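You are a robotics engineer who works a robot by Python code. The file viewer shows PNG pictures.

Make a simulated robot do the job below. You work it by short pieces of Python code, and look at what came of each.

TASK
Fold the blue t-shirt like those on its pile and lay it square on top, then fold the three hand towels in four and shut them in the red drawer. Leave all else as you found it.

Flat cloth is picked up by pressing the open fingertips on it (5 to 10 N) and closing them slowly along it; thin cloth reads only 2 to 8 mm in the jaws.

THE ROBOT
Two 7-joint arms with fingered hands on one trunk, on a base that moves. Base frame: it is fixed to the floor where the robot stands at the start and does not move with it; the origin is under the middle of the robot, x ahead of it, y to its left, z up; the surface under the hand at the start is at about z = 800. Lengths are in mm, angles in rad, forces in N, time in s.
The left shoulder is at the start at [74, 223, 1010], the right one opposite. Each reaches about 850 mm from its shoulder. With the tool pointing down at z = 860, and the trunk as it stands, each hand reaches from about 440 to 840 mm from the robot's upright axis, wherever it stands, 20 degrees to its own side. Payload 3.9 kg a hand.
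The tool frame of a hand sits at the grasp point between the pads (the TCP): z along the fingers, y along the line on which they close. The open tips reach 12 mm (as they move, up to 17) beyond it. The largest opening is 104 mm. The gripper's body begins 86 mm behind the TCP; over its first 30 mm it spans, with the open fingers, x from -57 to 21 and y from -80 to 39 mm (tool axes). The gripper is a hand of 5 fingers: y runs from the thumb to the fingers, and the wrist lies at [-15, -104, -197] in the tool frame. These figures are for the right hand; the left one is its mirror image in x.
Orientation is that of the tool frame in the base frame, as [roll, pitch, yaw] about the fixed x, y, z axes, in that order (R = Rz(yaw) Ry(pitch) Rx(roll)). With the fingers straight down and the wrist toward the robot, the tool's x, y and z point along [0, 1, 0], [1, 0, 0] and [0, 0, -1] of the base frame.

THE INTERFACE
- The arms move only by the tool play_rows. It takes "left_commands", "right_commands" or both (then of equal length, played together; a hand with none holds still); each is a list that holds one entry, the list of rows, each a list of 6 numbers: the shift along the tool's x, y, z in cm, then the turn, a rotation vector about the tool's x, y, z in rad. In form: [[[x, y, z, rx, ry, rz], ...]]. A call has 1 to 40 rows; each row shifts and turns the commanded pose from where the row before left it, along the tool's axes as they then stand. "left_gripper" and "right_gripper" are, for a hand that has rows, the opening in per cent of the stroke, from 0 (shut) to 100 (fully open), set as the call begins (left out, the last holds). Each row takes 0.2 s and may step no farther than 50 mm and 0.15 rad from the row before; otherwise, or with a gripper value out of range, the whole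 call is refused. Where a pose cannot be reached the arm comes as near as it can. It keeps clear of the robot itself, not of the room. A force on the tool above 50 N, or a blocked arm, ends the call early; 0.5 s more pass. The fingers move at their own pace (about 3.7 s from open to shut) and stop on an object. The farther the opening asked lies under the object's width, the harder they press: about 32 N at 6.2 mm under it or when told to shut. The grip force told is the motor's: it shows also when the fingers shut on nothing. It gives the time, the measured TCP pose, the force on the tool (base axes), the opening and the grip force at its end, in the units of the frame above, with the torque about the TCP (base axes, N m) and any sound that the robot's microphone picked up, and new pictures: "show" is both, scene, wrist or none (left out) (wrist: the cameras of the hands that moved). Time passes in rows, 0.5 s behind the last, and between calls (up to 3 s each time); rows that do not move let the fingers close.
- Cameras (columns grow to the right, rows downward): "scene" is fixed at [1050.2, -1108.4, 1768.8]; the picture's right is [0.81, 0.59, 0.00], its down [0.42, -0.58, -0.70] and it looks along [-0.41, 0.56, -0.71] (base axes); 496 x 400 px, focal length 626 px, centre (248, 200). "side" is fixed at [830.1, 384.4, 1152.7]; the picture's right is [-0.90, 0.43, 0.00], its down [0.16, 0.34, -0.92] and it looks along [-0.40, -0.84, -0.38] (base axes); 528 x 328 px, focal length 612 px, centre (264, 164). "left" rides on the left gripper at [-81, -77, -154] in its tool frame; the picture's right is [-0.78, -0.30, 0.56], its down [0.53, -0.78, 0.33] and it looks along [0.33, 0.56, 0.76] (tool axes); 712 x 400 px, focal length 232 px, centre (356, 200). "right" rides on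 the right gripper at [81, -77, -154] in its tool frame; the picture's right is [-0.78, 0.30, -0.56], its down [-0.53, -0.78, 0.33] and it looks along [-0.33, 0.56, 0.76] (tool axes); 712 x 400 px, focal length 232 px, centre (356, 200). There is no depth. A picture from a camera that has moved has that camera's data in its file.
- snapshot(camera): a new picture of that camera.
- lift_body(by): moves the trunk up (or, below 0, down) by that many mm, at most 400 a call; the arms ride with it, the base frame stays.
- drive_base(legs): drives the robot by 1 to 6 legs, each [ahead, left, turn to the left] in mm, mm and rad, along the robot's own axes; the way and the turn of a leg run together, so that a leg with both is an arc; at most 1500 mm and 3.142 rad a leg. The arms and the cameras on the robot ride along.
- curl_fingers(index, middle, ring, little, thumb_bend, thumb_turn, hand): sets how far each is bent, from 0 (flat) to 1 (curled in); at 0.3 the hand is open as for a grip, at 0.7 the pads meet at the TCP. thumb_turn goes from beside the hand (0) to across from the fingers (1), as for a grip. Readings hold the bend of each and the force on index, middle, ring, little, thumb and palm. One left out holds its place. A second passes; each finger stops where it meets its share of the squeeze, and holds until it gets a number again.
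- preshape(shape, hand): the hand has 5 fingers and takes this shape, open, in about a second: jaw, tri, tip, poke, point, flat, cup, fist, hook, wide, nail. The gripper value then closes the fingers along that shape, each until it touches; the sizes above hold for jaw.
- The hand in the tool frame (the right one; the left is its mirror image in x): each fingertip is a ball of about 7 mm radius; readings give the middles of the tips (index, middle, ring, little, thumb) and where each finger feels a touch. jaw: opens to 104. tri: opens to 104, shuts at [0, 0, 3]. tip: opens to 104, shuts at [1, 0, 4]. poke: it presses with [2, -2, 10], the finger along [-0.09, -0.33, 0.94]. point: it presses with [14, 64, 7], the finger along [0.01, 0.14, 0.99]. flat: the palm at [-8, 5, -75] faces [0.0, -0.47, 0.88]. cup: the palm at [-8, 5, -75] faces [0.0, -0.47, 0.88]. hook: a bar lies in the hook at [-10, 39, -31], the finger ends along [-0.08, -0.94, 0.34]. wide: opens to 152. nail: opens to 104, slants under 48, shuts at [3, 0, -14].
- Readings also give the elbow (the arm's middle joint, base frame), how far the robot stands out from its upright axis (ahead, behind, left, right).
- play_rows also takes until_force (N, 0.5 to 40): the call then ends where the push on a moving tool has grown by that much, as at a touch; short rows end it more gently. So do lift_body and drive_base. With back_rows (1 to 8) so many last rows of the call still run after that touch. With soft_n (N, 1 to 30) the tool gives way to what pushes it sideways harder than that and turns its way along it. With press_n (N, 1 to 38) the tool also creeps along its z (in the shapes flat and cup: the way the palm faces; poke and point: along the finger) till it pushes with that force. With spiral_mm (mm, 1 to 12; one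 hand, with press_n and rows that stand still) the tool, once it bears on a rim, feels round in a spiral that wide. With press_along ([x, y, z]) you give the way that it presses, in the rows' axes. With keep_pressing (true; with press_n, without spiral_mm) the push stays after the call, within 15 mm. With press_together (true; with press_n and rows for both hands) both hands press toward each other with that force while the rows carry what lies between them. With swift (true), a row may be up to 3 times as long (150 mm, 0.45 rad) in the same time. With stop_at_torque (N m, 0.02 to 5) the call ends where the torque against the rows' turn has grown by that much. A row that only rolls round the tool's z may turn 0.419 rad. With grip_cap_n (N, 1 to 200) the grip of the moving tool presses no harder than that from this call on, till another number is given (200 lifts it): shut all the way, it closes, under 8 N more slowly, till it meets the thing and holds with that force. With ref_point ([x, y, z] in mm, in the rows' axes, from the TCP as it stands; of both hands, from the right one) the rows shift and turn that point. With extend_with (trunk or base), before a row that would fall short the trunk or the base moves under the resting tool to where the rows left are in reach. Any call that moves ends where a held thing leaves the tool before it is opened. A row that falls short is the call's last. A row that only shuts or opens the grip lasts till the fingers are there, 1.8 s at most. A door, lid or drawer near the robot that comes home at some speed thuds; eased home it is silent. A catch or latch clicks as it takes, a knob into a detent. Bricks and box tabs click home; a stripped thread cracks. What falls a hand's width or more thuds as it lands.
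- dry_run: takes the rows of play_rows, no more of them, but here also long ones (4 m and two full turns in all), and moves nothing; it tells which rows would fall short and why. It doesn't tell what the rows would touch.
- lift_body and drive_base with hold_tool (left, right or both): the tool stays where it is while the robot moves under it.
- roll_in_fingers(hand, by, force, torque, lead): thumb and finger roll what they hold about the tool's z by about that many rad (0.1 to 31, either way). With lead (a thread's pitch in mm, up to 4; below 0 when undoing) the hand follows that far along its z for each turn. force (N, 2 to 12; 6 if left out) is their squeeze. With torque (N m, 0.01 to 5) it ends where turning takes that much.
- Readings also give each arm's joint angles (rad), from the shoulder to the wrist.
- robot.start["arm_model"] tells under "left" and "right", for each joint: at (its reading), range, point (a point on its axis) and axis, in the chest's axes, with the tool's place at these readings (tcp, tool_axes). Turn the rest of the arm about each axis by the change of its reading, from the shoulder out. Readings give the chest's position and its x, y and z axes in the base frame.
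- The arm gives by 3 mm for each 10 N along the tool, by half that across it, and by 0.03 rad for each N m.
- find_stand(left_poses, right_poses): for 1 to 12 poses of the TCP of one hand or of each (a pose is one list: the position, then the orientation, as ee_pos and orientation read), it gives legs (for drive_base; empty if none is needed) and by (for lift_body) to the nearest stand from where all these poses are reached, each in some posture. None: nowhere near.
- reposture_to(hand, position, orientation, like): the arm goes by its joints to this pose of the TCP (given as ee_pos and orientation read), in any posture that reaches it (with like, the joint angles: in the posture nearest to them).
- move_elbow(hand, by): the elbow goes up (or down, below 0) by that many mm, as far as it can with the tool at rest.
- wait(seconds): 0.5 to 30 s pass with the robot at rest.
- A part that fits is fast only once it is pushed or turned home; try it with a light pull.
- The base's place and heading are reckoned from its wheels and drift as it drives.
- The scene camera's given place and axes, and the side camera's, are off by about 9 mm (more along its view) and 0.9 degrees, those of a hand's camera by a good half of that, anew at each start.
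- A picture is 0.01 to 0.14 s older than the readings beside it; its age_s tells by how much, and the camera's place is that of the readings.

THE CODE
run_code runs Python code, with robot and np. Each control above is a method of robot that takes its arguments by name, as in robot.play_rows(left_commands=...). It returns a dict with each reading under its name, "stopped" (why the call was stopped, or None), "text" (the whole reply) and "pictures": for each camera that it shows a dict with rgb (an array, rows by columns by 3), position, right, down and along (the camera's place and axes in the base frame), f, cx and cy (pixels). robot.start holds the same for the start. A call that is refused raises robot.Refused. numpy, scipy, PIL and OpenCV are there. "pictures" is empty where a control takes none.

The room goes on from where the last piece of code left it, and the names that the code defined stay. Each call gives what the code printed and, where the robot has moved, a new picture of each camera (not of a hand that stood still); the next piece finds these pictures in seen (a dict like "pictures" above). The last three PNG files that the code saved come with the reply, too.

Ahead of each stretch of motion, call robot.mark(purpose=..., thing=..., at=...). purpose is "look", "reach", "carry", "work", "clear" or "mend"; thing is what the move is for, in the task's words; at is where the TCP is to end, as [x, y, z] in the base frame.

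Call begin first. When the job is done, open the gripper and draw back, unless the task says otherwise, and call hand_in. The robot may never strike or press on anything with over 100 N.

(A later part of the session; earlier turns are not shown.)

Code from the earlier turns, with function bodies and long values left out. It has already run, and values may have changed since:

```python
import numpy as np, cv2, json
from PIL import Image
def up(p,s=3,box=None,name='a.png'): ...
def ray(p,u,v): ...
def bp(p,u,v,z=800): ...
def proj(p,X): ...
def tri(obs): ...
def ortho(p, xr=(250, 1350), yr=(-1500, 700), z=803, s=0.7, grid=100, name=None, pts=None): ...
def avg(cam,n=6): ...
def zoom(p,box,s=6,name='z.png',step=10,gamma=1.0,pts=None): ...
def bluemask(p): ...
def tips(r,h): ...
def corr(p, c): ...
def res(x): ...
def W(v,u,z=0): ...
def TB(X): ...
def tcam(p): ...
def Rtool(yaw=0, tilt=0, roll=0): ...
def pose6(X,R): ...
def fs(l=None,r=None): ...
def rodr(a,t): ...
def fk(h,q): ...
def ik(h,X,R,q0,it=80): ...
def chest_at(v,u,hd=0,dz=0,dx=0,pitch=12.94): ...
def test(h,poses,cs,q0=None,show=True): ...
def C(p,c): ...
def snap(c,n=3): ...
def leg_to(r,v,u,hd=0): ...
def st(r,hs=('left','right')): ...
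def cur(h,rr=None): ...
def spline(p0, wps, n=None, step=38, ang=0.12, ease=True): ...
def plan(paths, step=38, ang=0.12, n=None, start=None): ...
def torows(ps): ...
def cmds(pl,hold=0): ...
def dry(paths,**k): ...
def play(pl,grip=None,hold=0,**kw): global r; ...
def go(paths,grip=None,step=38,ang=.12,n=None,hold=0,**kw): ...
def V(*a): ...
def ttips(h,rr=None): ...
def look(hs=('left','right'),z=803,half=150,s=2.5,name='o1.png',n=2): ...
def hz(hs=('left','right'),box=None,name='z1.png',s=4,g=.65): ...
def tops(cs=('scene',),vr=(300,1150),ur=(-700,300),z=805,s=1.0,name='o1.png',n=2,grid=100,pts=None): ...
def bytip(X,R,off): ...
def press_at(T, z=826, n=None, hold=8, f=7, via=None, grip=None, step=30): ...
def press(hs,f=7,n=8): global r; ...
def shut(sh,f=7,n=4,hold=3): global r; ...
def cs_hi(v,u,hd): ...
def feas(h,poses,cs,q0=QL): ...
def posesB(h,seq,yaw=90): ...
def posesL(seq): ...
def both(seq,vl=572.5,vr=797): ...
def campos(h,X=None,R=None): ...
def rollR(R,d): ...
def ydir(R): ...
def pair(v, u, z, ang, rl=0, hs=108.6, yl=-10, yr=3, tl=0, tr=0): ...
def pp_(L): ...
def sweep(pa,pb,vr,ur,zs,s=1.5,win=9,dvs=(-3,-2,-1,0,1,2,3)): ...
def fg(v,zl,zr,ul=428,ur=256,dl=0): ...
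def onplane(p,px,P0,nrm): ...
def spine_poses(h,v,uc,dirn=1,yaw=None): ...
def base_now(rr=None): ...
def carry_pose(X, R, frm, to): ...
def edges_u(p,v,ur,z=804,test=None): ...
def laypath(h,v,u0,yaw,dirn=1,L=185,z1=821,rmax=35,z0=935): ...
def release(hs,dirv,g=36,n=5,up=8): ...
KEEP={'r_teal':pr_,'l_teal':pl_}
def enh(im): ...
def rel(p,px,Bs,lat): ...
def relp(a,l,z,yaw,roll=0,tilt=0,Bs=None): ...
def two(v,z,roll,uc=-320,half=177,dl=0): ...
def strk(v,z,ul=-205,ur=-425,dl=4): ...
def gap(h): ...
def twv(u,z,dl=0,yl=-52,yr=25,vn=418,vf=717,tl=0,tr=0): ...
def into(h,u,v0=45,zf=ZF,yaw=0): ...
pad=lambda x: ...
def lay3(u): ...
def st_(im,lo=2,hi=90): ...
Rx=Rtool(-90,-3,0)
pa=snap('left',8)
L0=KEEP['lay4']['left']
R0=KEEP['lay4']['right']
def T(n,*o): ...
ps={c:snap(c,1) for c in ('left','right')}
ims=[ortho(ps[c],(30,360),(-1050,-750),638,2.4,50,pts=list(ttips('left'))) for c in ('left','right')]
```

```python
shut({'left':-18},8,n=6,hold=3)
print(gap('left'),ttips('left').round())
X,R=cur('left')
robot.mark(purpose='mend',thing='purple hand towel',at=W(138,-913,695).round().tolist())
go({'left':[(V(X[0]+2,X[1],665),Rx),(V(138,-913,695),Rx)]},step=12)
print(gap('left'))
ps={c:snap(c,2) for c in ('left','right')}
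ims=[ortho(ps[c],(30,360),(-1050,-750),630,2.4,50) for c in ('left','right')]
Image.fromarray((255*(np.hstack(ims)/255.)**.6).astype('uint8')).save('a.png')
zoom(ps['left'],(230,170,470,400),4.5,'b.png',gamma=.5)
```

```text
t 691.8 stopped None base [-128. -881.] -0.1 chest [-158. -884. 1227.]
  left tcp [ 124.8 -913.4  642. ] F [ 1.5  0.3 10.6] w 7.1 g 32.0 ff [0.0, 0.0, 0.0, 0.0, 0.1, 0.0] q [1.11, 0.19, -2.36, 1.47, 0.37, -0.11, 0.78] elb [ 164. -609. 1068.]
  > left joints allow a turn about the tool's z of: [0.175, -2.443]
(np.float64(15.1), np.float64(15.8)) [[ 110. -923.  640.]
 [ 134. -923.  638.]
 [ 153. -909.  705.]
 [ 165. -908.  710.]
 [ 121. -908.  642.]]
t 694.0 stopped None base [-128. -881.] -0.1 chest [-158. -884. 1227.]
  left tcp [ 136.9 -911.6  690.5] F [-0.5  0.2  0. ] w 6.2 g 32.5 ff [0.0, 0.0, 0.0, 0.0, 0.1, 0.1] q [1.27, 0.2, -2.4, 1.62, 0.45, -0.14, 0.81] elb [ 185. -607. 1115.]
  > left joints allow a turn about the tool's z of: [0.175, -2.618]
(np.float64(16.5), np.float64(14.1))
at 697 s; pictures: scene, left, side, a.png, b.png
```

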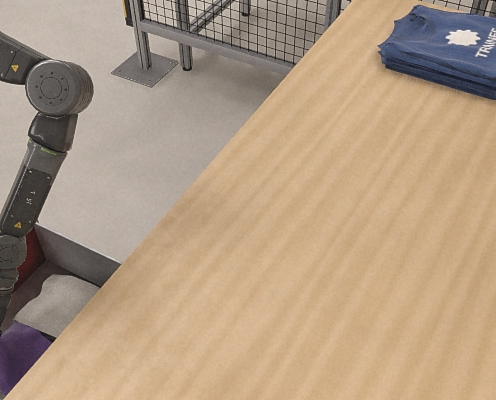

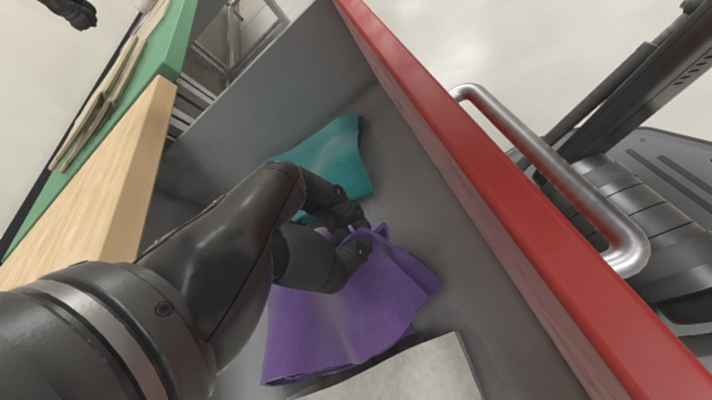

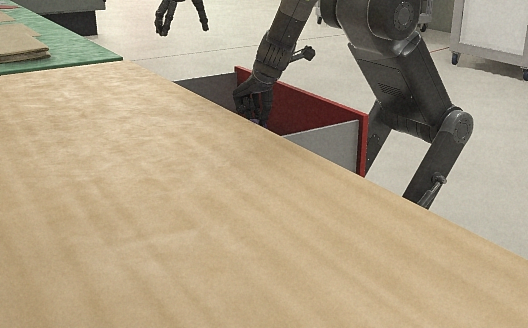

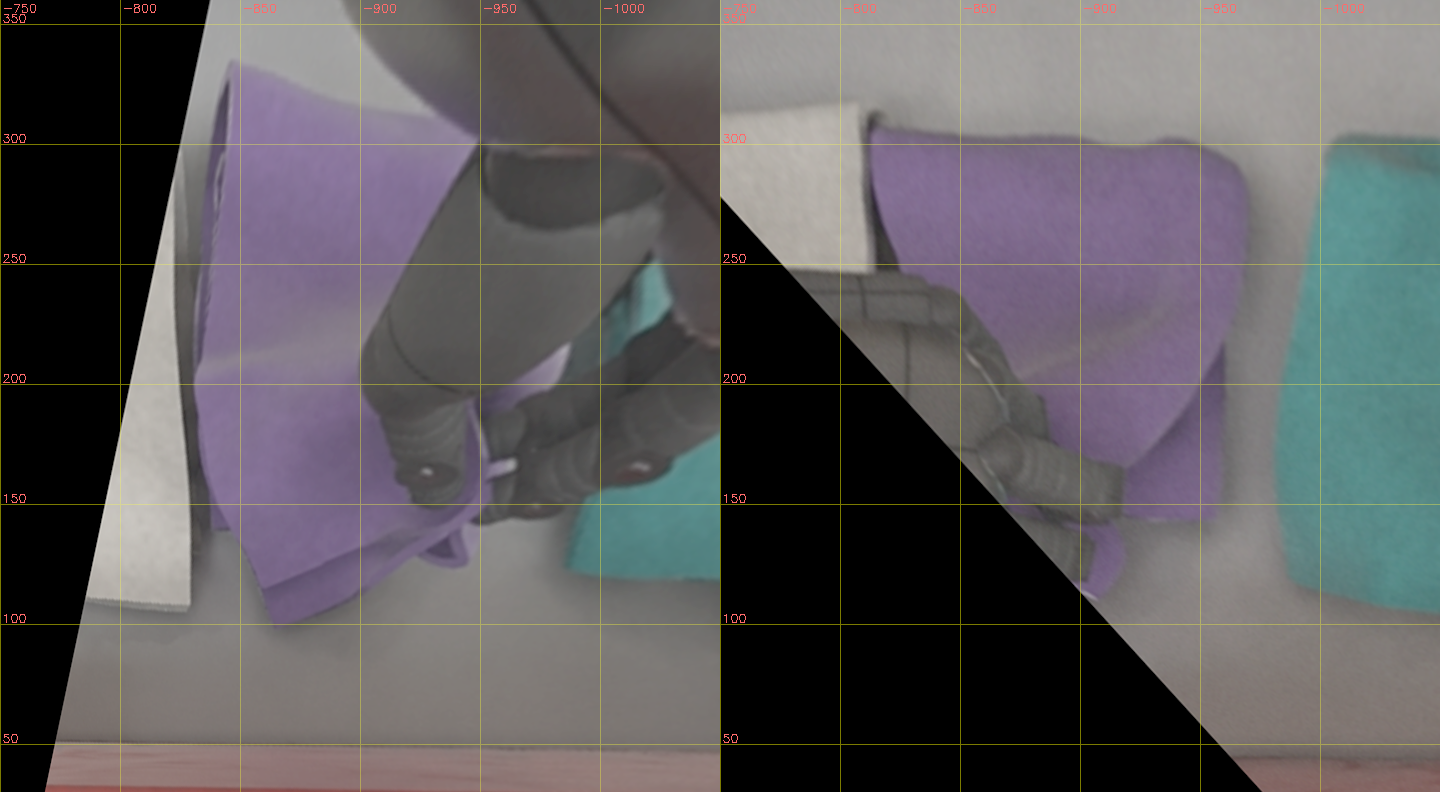

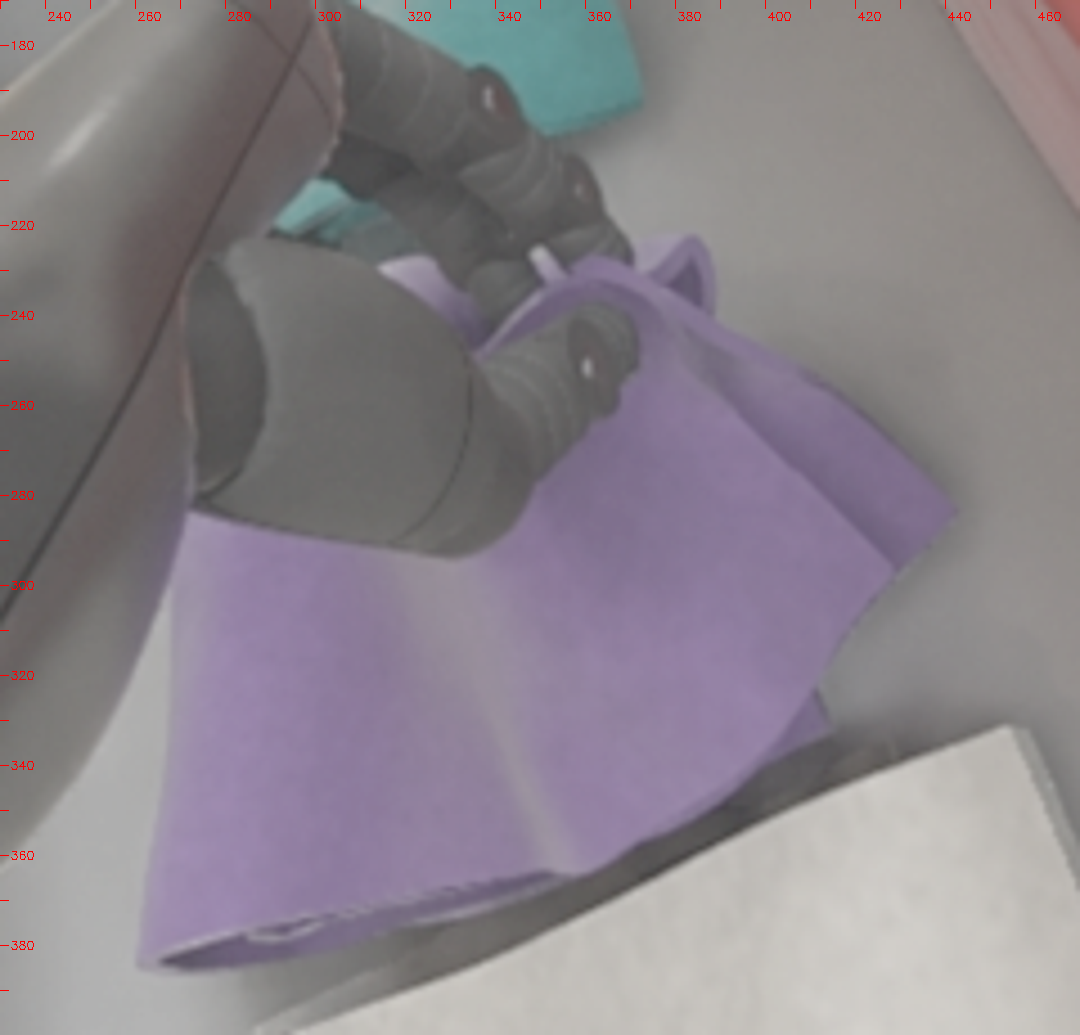

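```python
robot.mark(purpose='mend',thing='purple hand towel',at=W(218,-918,735).round().tolist())
P={'left':[(V(165,-914,738),Rx),(V(200,-917,762),Rx),(V(222,-918,738),Rx)]}
q=dry(P,step=14)
go(P,step=14)
print(gap('left'))
ps={c:snap(c,2) for c in ('left','right')}
ims=[ortho(ps[c],(60,390),(-1050,-750),632,2.4,50) for c in ('left','right')]
Image.fromarray((255*(np.hstack(ims)/255.)**.6).astype('uint8')).save('a.png')
zoom(ps['left'],(230,170,510,400),4.2,'b.png',gamma=.5)
```

```text
11 rows: every row is in reach
left fingertips at the last pose, as now bent (base frame): [[327.0, -897.0, 735.0], [345.0, -891.0, 735.0], [363.0, -875.0, 802.0], [375.0, -874.0, 806.0], [330.0, -880.0, 739.0]]
t 702.2 stopped None base [-128. -881.] -0.1 chest [-158. -885. 1227.]
  left tcp [ 221.8 -918.6  738.8] F [ 0.   0.1 -0.3] w 6.2 g 32.4 ff [0.0, 0.1, 0.0, 0.1, 0.0, 0.0] q [1.52, 0.06, -2.56, 1.48, 0.46, 0.13, 1.06] elb [ 207. -651. 1189.]
  > left joints allow a turn about the tool's z of: [0.0, -3.491]
(np.float64(16.5), np.float64(14.1))
at 705 s; pictures: scene, left, side, a.png, b.png
```

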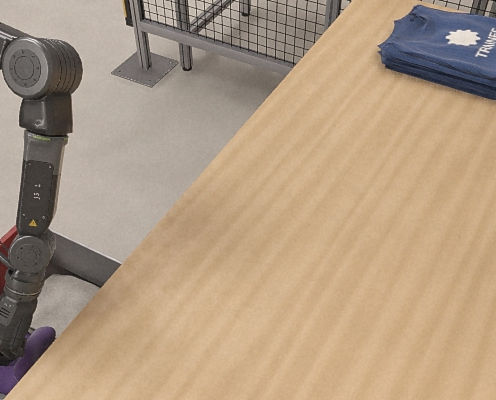

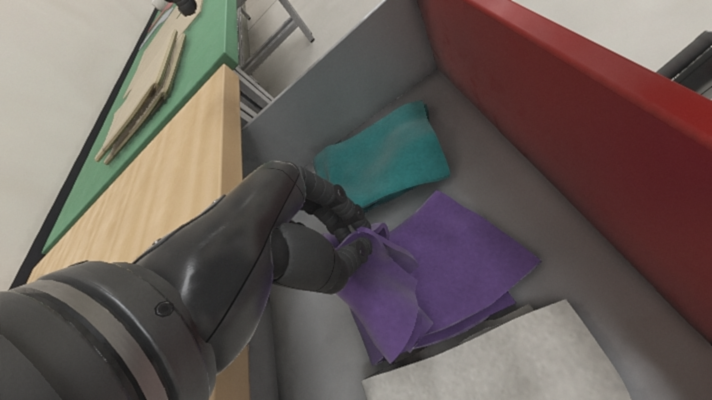

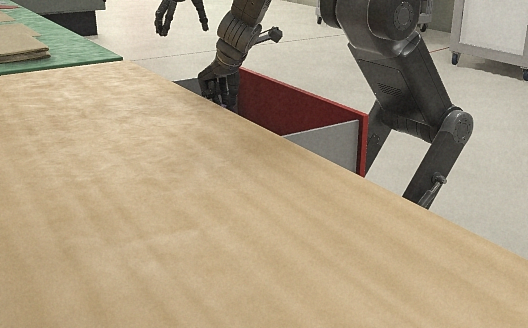

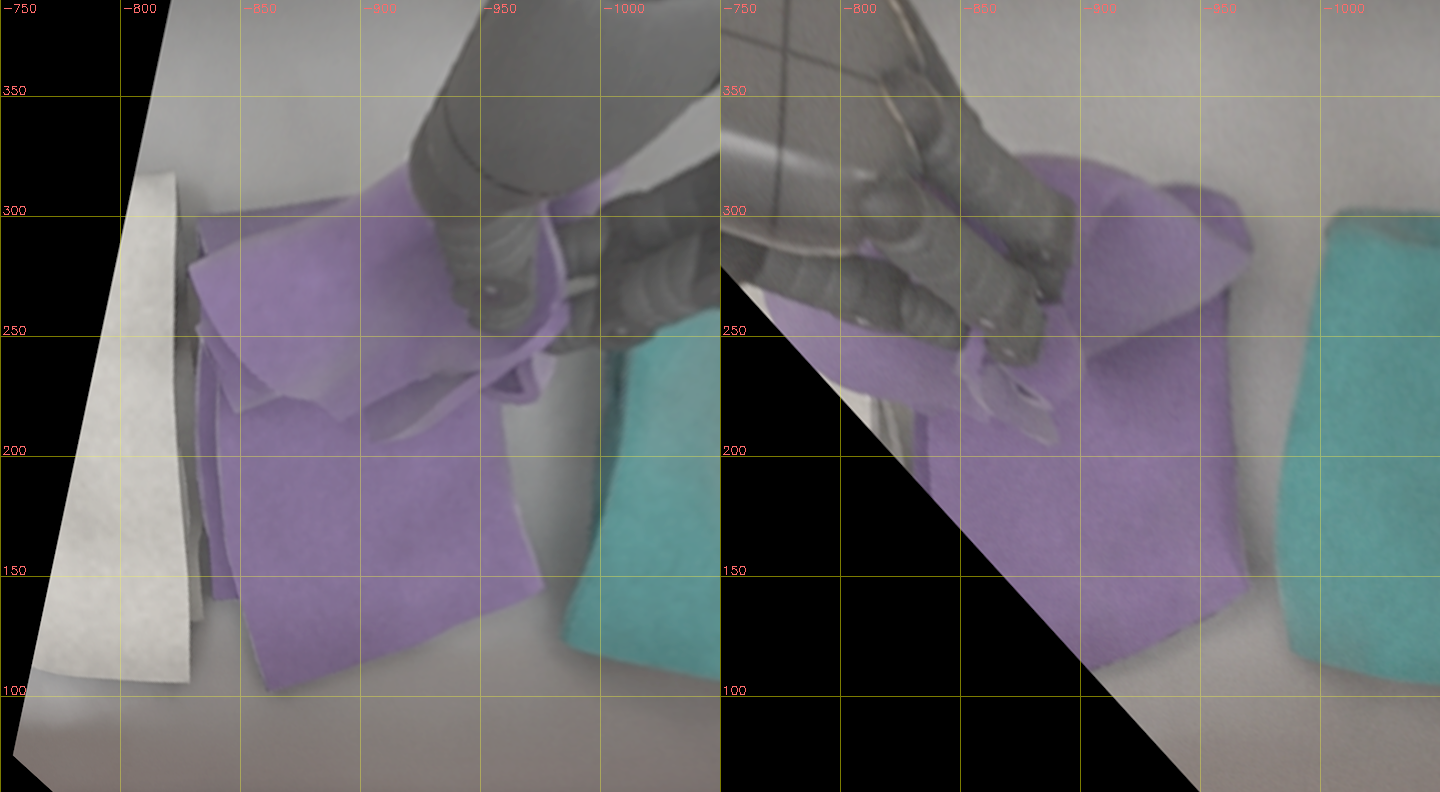

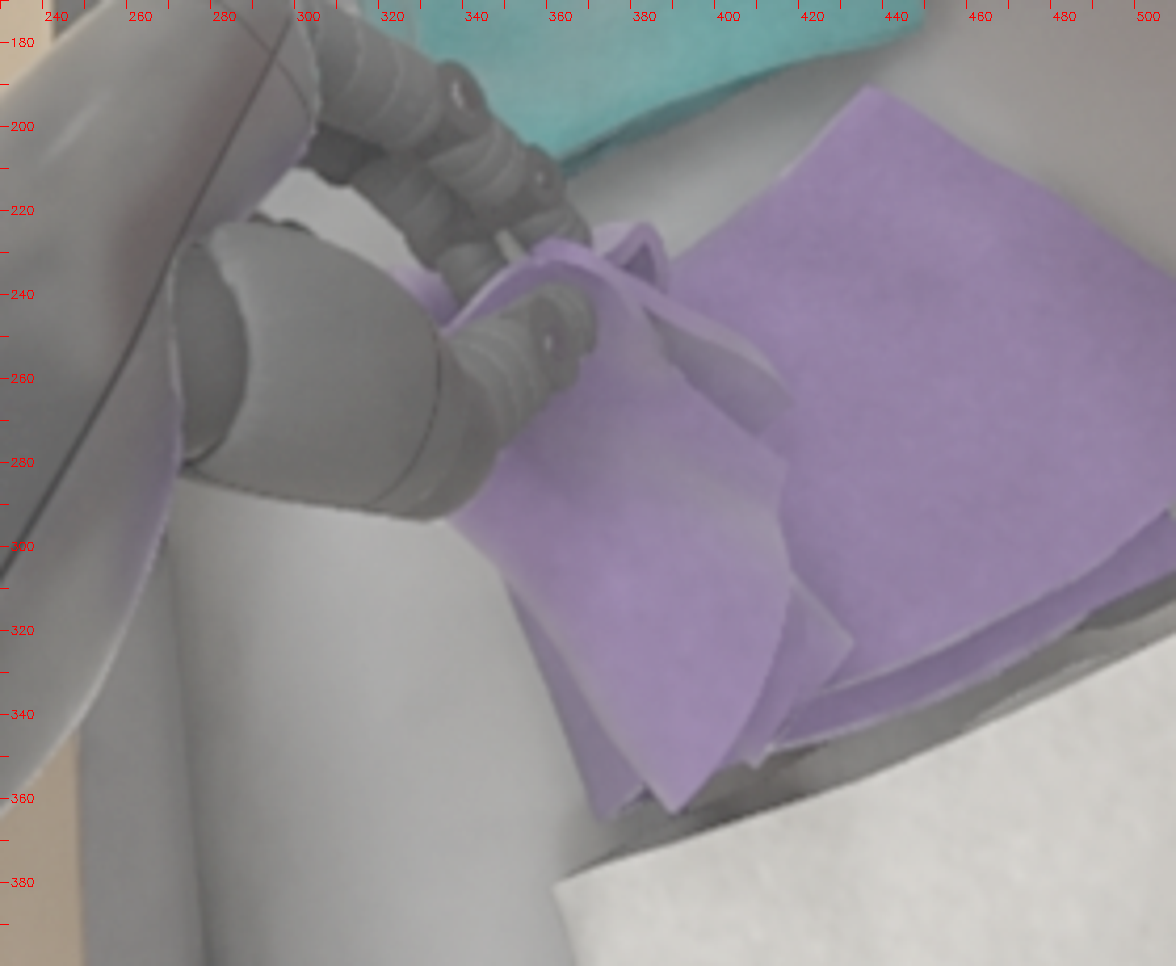

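```python
for yaw in (-90,-75,-60):
    Ry=Rtool(yaw,-3,0)
    print(yaw);q=dry({'left':[(V(235,-922,790),Ry),(V(280,-926,826),Ry),(V(285,-926,800),Ry),(V(255,-924,783),Ry),(V(205,-920,742),Ry),(V(172,-916,690),Rx),(V(160,-914,655),Rx)]},step=16)
```

```text
-90
24 rows: every row is in reach
left fingertips at the last pose, as now bent (base frame): [[265.0, -900.0, 651.0], [284.0, -895.0, 651.0], [301.0, -878.0, 718.0], [313.0, -877.0, 723.0], [268.0, -883.0, 655.0]]
-75
24 rows: every row is in reach
left fingertips at the last pose, as now bent (base frame): [[265.0, -900.0, 651.0], [283.0, -895.0, 651.0], [301.0, -878.0, 718.0], [313.0, -877.0, 723.0], [268.0, -883.0, 655.0]]
-60
26 rows: every row is in reach
left fingertips at the last pose, as now bent (base frame): [[265.0, -900.0, 651.0], [284.0, -895.0, 651.0], [301.0, -878.0, 718.0], [313.0, -877.0, 723.0], [268.0, -883.0, 655.0]]
at 709 s; pictures: scene, side
```

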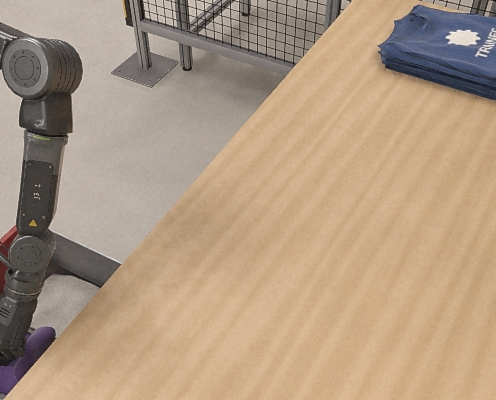

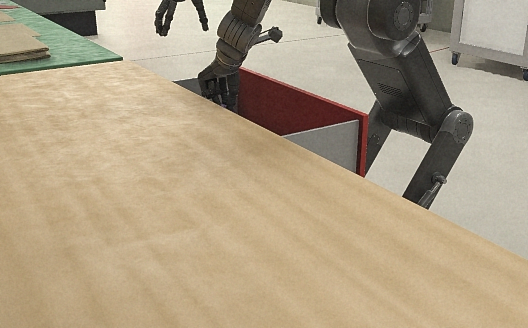

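```python
robot.mark(purpose='mend',thing='purple hand towel',at=W(280,-928,826).round().tolist())
go({'left':[(V(235,-924,790),Rx),(V(280,-928,826),Rx)]},step=14)
print(gap('left'))
ps={c:snap(c,2) for c in ('left','right','scene')}
ims=[ortho(ps[c],(60,390),(-1050,-750),632,2.4,50) for c in ('left','right')]
Image.fromarray((255*(np.hstack(ims)/255.)**.6).astype('uint8')).save('a.png')
zoom(ps['left'],(270,170,550,380),4.2,'b.png',gamma=.5)
zoom(ps['scene'],(0,270,110,400),7,'c.png',gamma=.6)
```

```text
t 712.0 stopped None base [-128. -881.] -0.1 chest [-157. -885. 1226.]
  left tcp [ 280.4 -928.   825.6] F [-0.4  0.1  0. ] w 6.2 g 32.2 ff [0.0, 0.0, 0.0, 0.0, 0.1, 0.0] q [1.74, 0.03, -2.57, 1.46, 0.26, 0.3, 1.41] elb [ 208. -660. 1261.]
  > left joints allow a turn about the tool's z of: [1.745, -3.491]
(np.float64(16.5), np.float64(14.1))
at 716 s; pictures: scene, left, side, a.png, b.png, c.png
```

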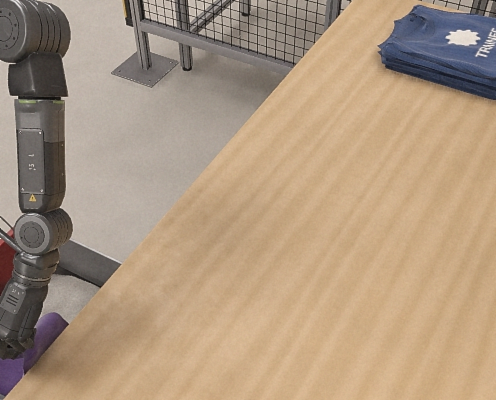

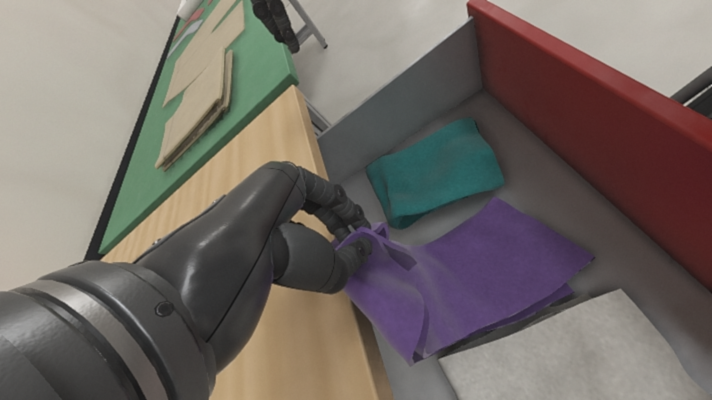

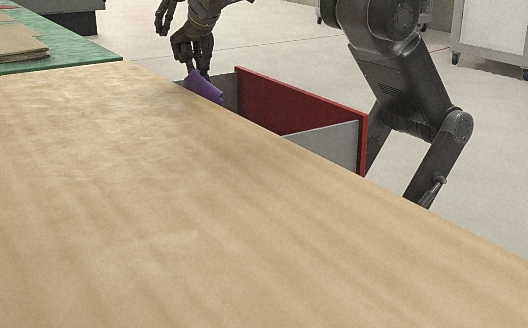

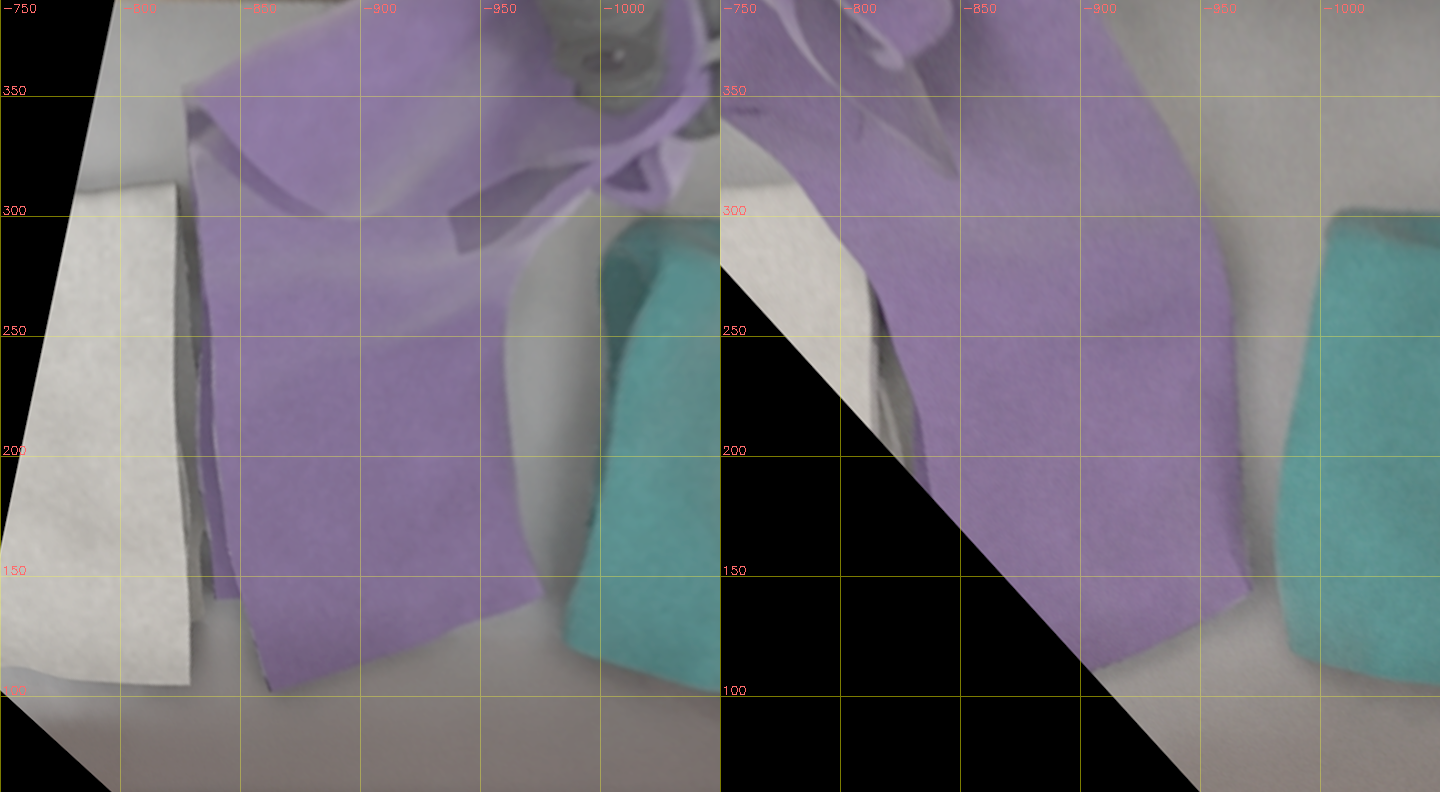

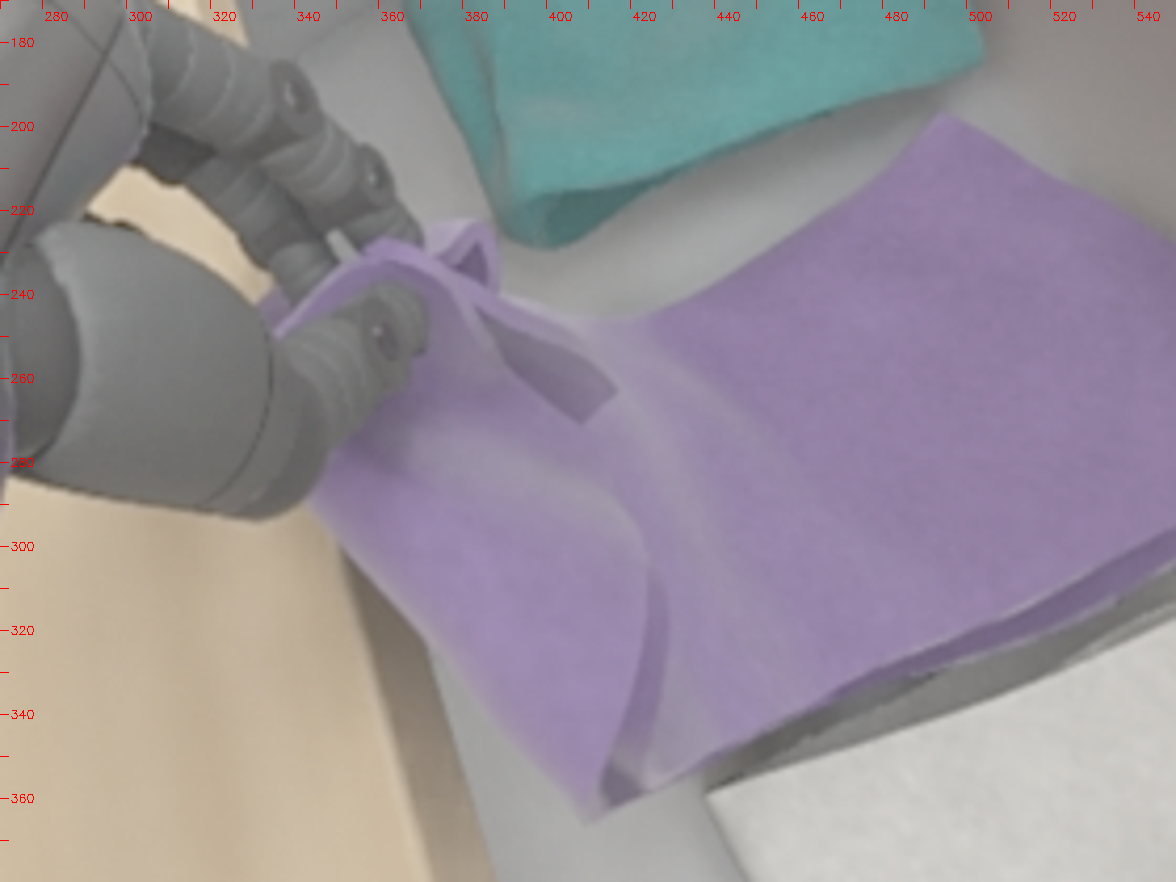

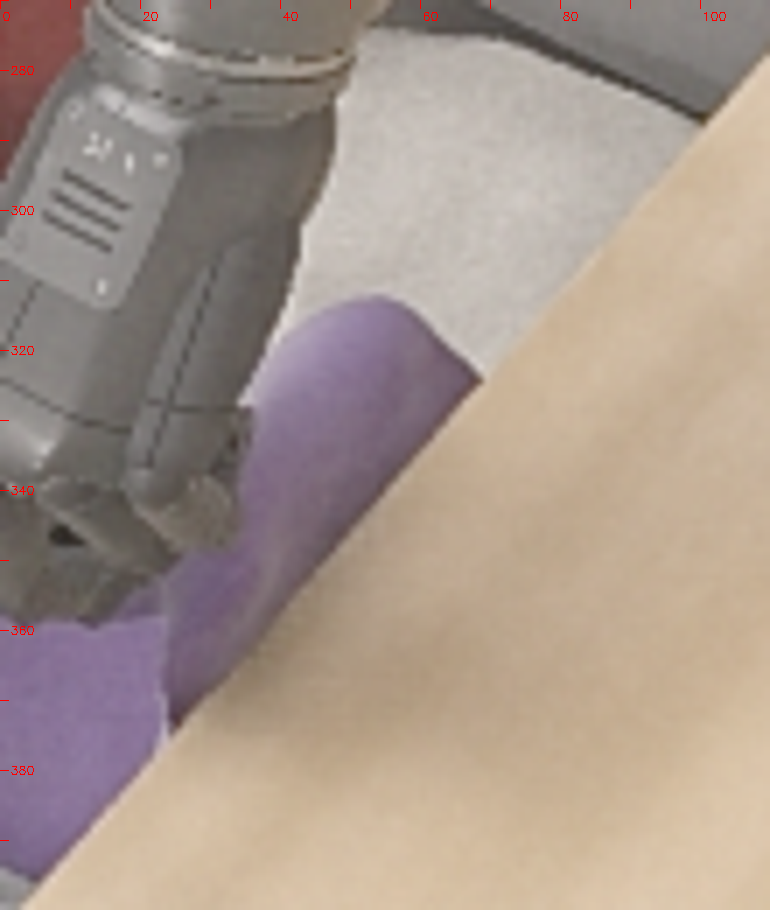

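```python
robot.mark(purpose='mend',thing='purple hand towel',at=W(205,-915,735).round().tolist())
Rr=Rtool(-90,-6,12)
P={'left':[(V(284,-928,800),Rx),(V(258,-922,778),Rtool(-90,-4,4)),(V(208,-912,737),Rr)]}
q=dry(P,step=14)
if 'every row' in q['text']: go(P,step=13)
print(gap('left'))
ps={c:snap(c,2) for c in ('left','right','scene')}
ims=[ortho(ps[c],(60,390),(-1050,-750),632,2.4,50) for c in ('left','right')]
Image.fromarray((255*(np.hstack(ims)/255.)**.6).astype('uint8')).save('a.png')
zoom(ps['left'],(250,170,530,400),4.2,'b.png',gamma=.5)
```

```text
11 rows: every row is in reach
left fingertips at the last pose, as now bent (base frame): [[311.0, -891.0, 732.0], [330.0, -886.0, 732.0], [353.0, -883.0, 799.0], [365.0, -883.0, 803.0], [315.0, -875.0, 739.0]]
t 720.7 stopped None base [-128. -881.] -0.1 chest [-158. -885. 1227.]
  left tcp [ 207.5 -912.6  737.6] F [-0.5  0.5  0.3] w 5.3 g 32.3 ff [0.0, 0.1, 0.0, 0.0, 0.1, 0.0] q [1.55, -0.04, -2.56, 1.47, -0.74, 0.21, 2.37] elb [ 208. -683. 1201.]
  > left joints allow a turn about the tool's z of: [1.396, 0.0]
(np.float64(16.5), np.float64(13.1))
at 725 s; pictures: scene, left, side, a.png, b.png
```

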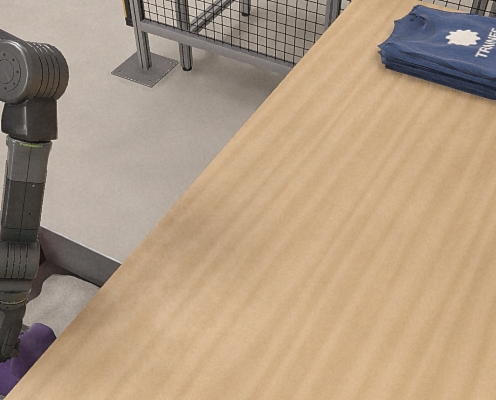

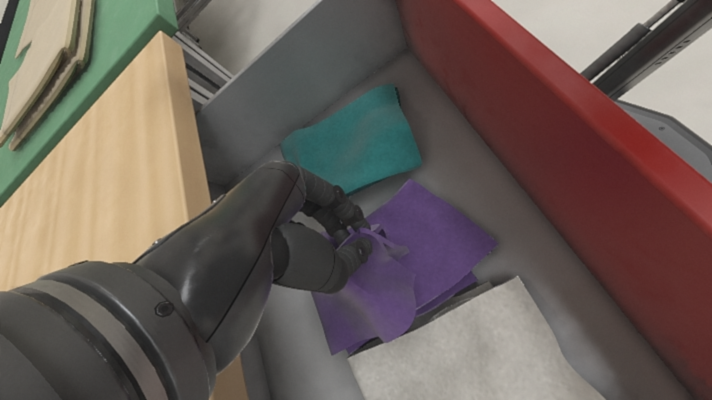

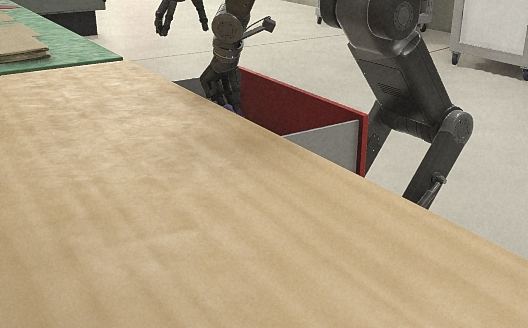

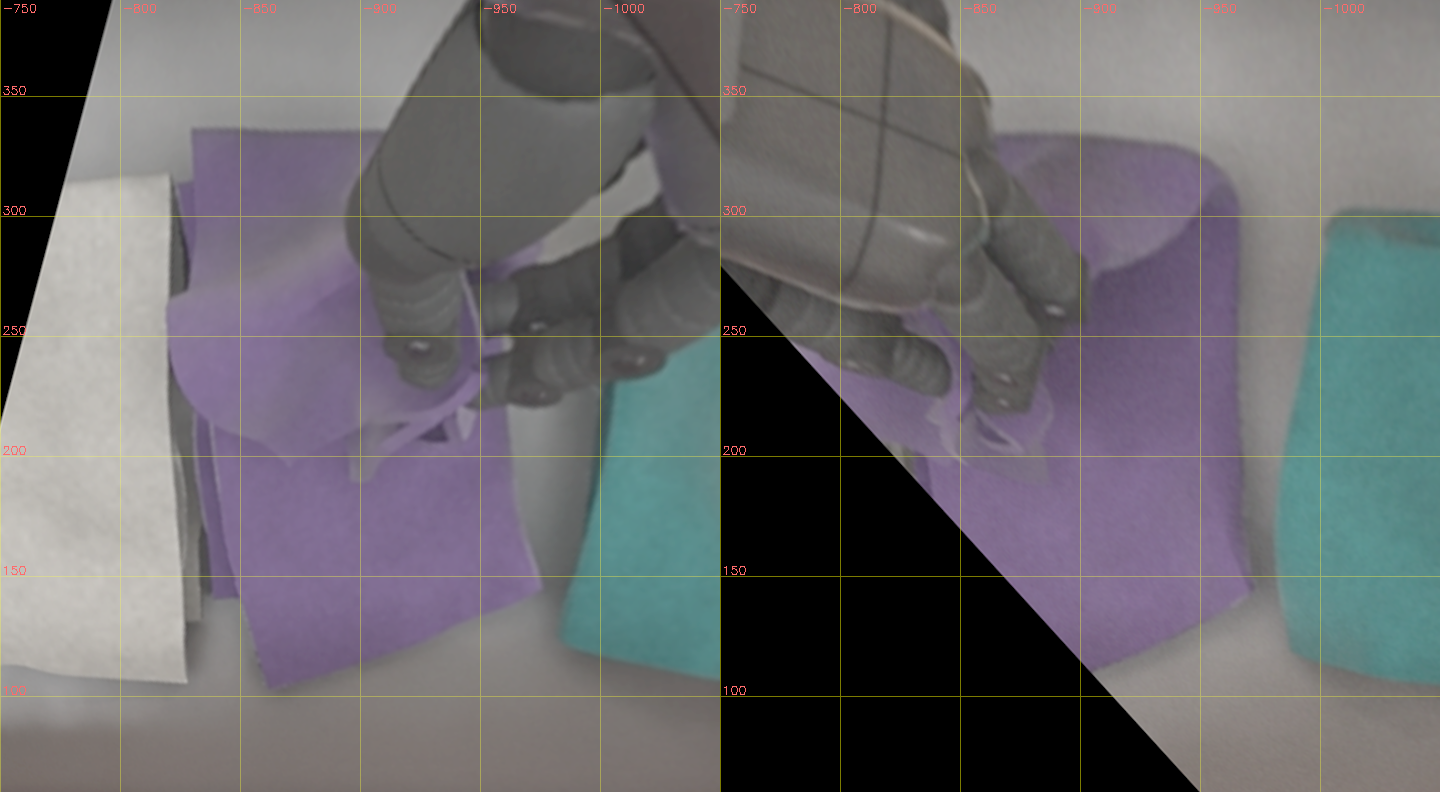

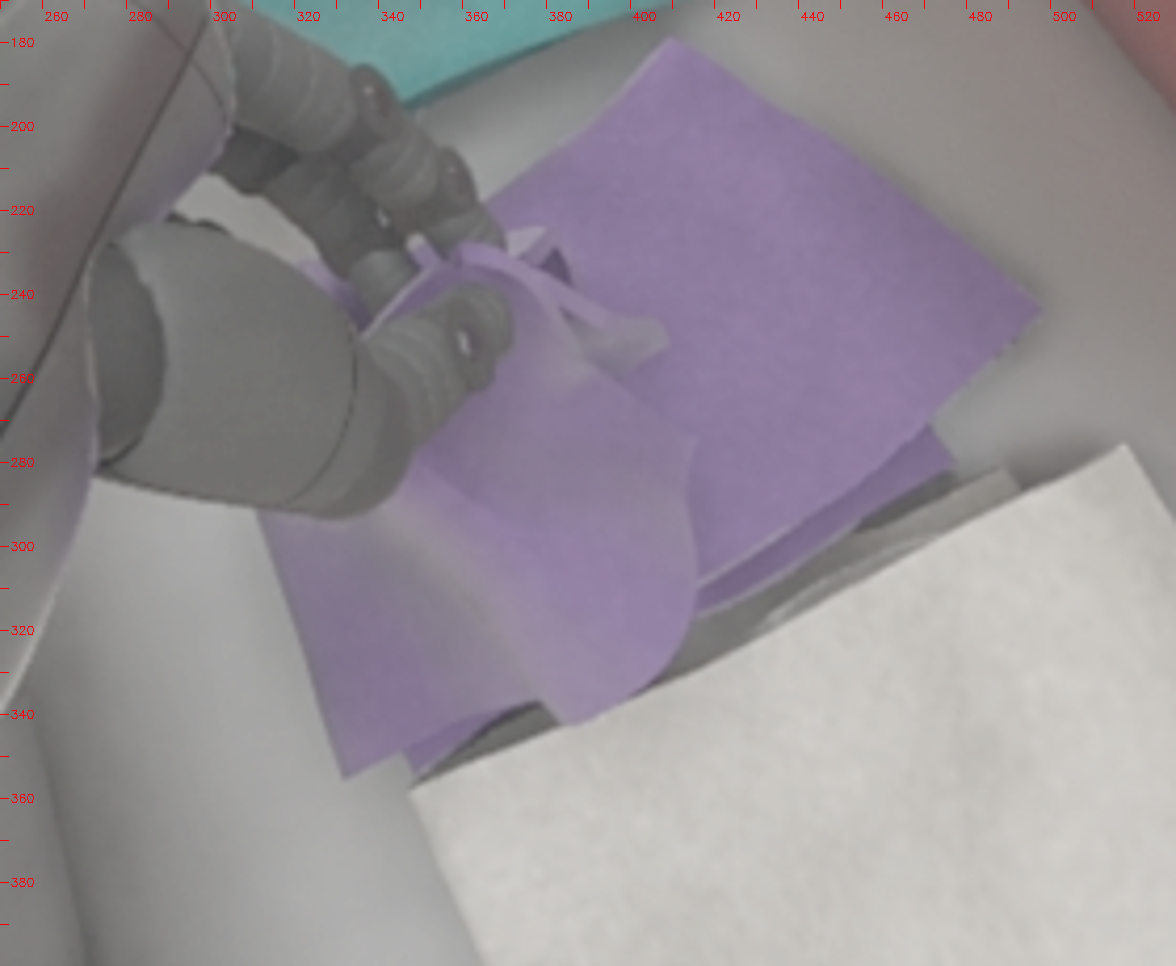

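```python
ps={c:snap(c,4) for c in ('left','right')}
Image.fromarray(st_(zoom(ps['right'],(0,70,190,260),6,None),0.5,90)).save('a.png')
Image.fromarray(st_(zoom(ps['left'],(330,205,440,315),10,None),0.5,98)).save('b.png')
print(np.round(ps['left']['position']),ttips('left').round())
for px in [(408,250),(400,258),(415.5,274)]:
    print(px)
    for z in (650,670,690,710):
        X=bp(ps['left'],*px,z);print('  ',X.round(),proj(ps['right'],X)[0].round(1))
```

```text
[ 143. -866.  918.] [[ 198. -924.  732.]
 [ 217. -921.  732.]
 [ 240. -922.  799.]
 [ 252. -922.  803.]
 [ 203. -908.  739.]]
(408, 250)
   [ 187. -897.  650.] [ 59.3 171.3]
   [ 184. -895.  670.] [ 46.1 164.3]
   [ 181. -892.  690.] [ 30.9 156.2]
   [ 177. -890.  710.] [ 13.1 146.8]
(400, 258)
   [ 199. -893.  650.] [ 66.3 162.2]
   [ 195. -891.  670.] [ 53.2 155.4]
   [ 191. -889.  690.] [ 38.2 147.6]
   [ 187. -887.  710.] [ 20.8 138.5]
(415.5, 274)
   [ 192. -871.  650.] [ 36.9 154.8]
   [ 189. -871.  670.] [ 23.6 147.8]
   [ 185. -870.  690.] [  8.3 139.8]
   [ 181. -870.  710.] [ -9.5 130.4]
at 732 s; pictures: a.png, b.png
```

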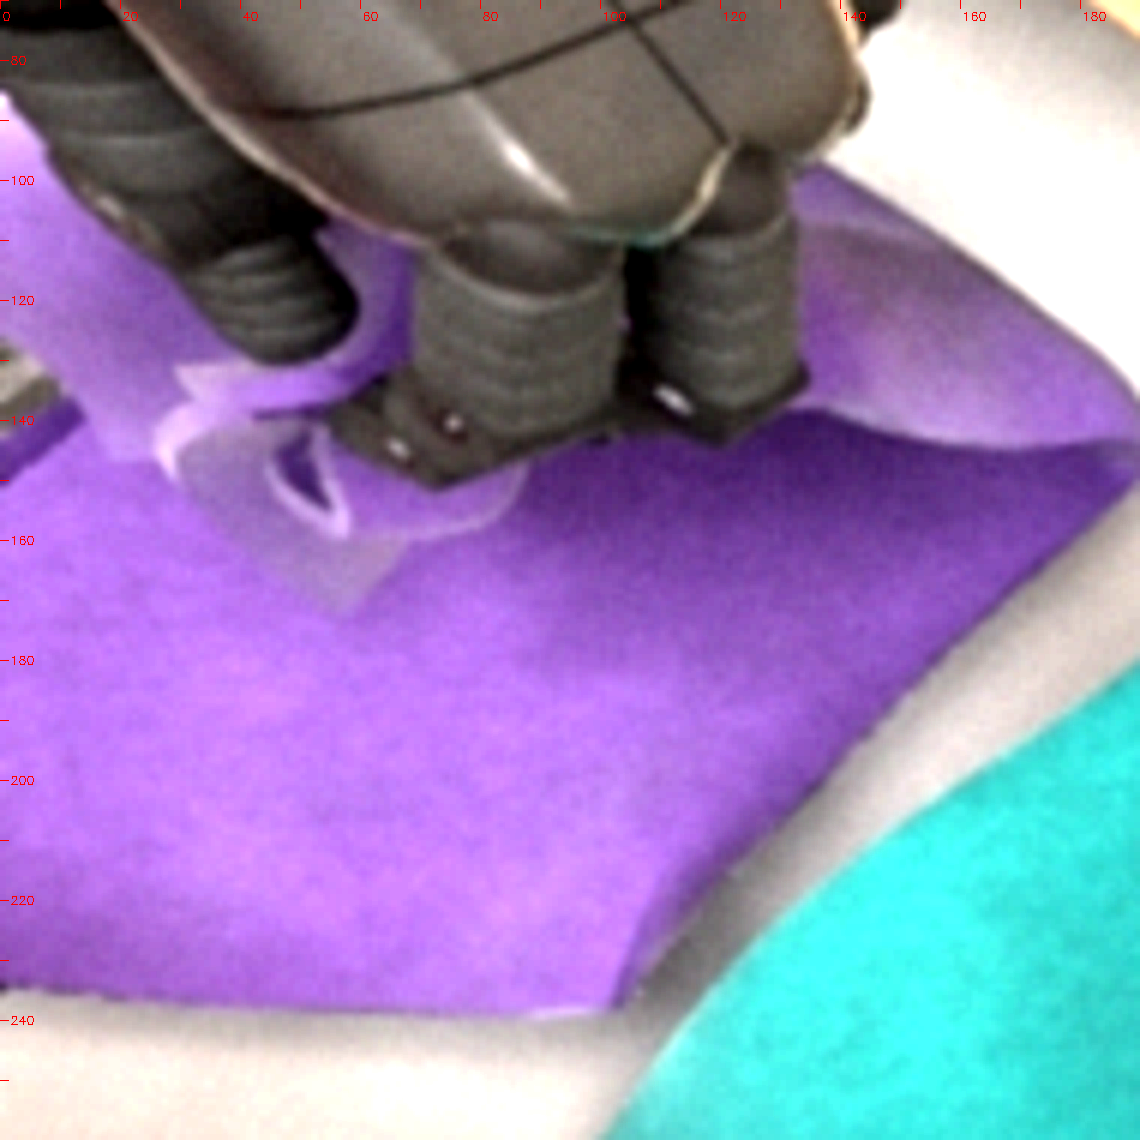

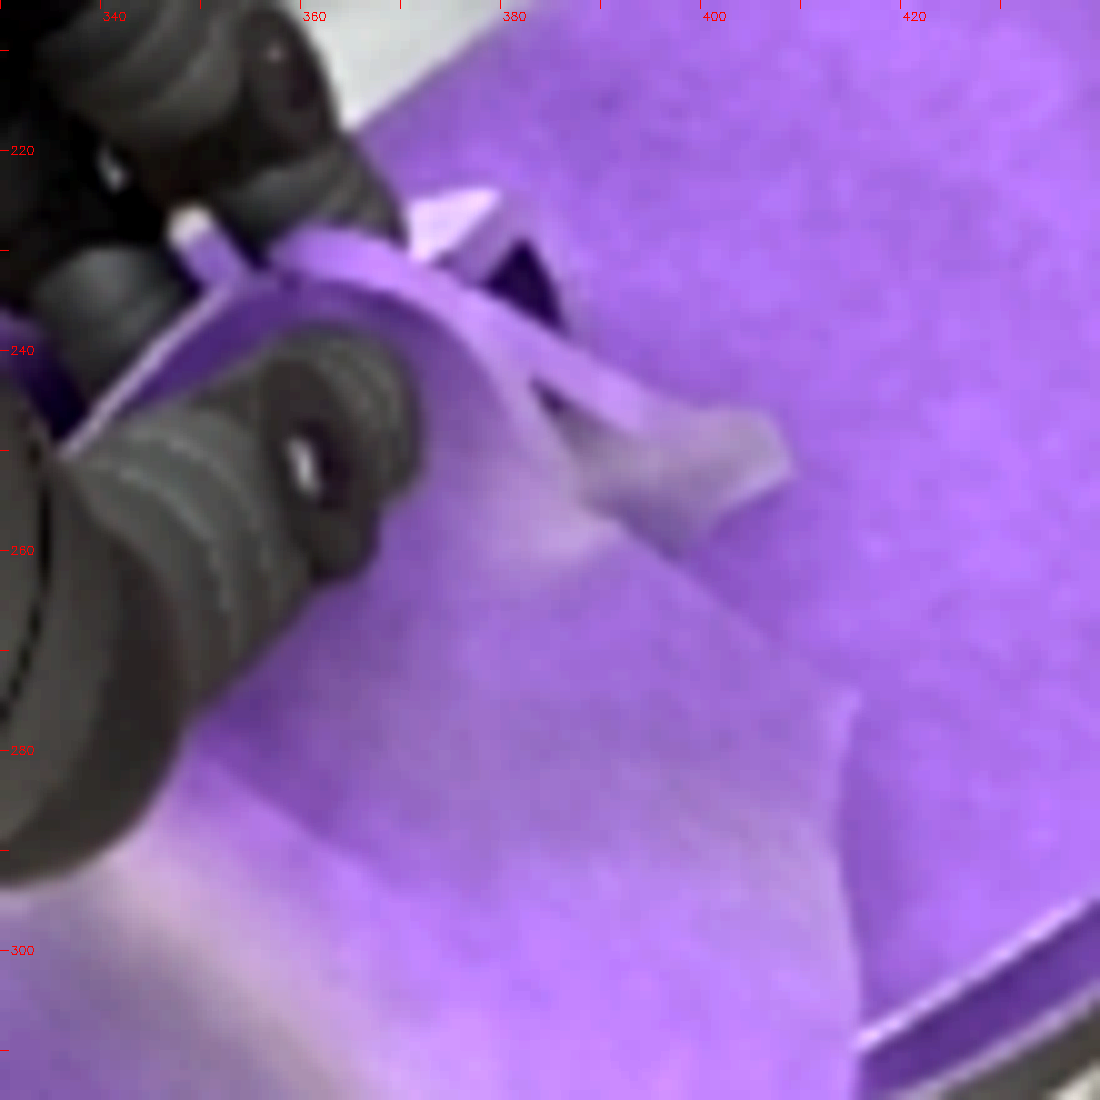

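```python
robot.mark(purpose='mend',thing='purple hand towel',at=W(160,-922,662).round().tolist())
P={'left':[(V(190,-862,733),Rr),(V(180,-866,717),Rr),(V(170,-900,692),Rtool(-90,-5,8)),(V(160,-923,664),Rtool(-90,-3,4))]}
q=dry(P,step=11)
if 'every row' in q['text']: go(P,step=11)
print(gap('left'))
ps={c:snap(c,3) for c in ('left','right','scene')}
ims=[ortho(ps[c],(60,390),(-1050,-750),640,2.4,50) for c in ('left','right')]
Image.fromarray((255*(np.hstack(ims)/255.)**.6).astype('uint8')).save('a.png')
Image.fromarray(st_(zoom(ps['left'],(210,170,490,400),4.2,None),.5,90)).save('b.png')
zoom(ps['scene'],(0,270,110,400),7,'c.png',gamma=.6)
```

```text
16 rows: every row is in reach
left fingertips at the last pose, as now bent (base frame): [[267.0, -907.0, 659.0], [285.0, -901.0, 659.0], [303.0, -891.0, 727.0], [315.0, -890.0, 732.0], [269.0, -891.0, 664.0]]
t 739.5 stopped None base [-128. -881.] -0.1 chest [-159. -884. 1227.]
  left tcp [ 161.  -922.   663.5] F [-0.3  0.2  2.2] w 2.1 g 32.1 ff [0.0, 0.0, 0.1, 0.1, 0.0, 0.1] q [0.37, 0.25, -1.04, 1.43, -2.27, 1.01, 2.36] elb [   3. -596.  929.]
  > left joints allow a turn about the tool's z of: [1.571, -0.524]
(np.float64(14.9), np.float64(13.2))
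at 746 s; pictures: scene, left, side, a.png, b.png, c.png
```

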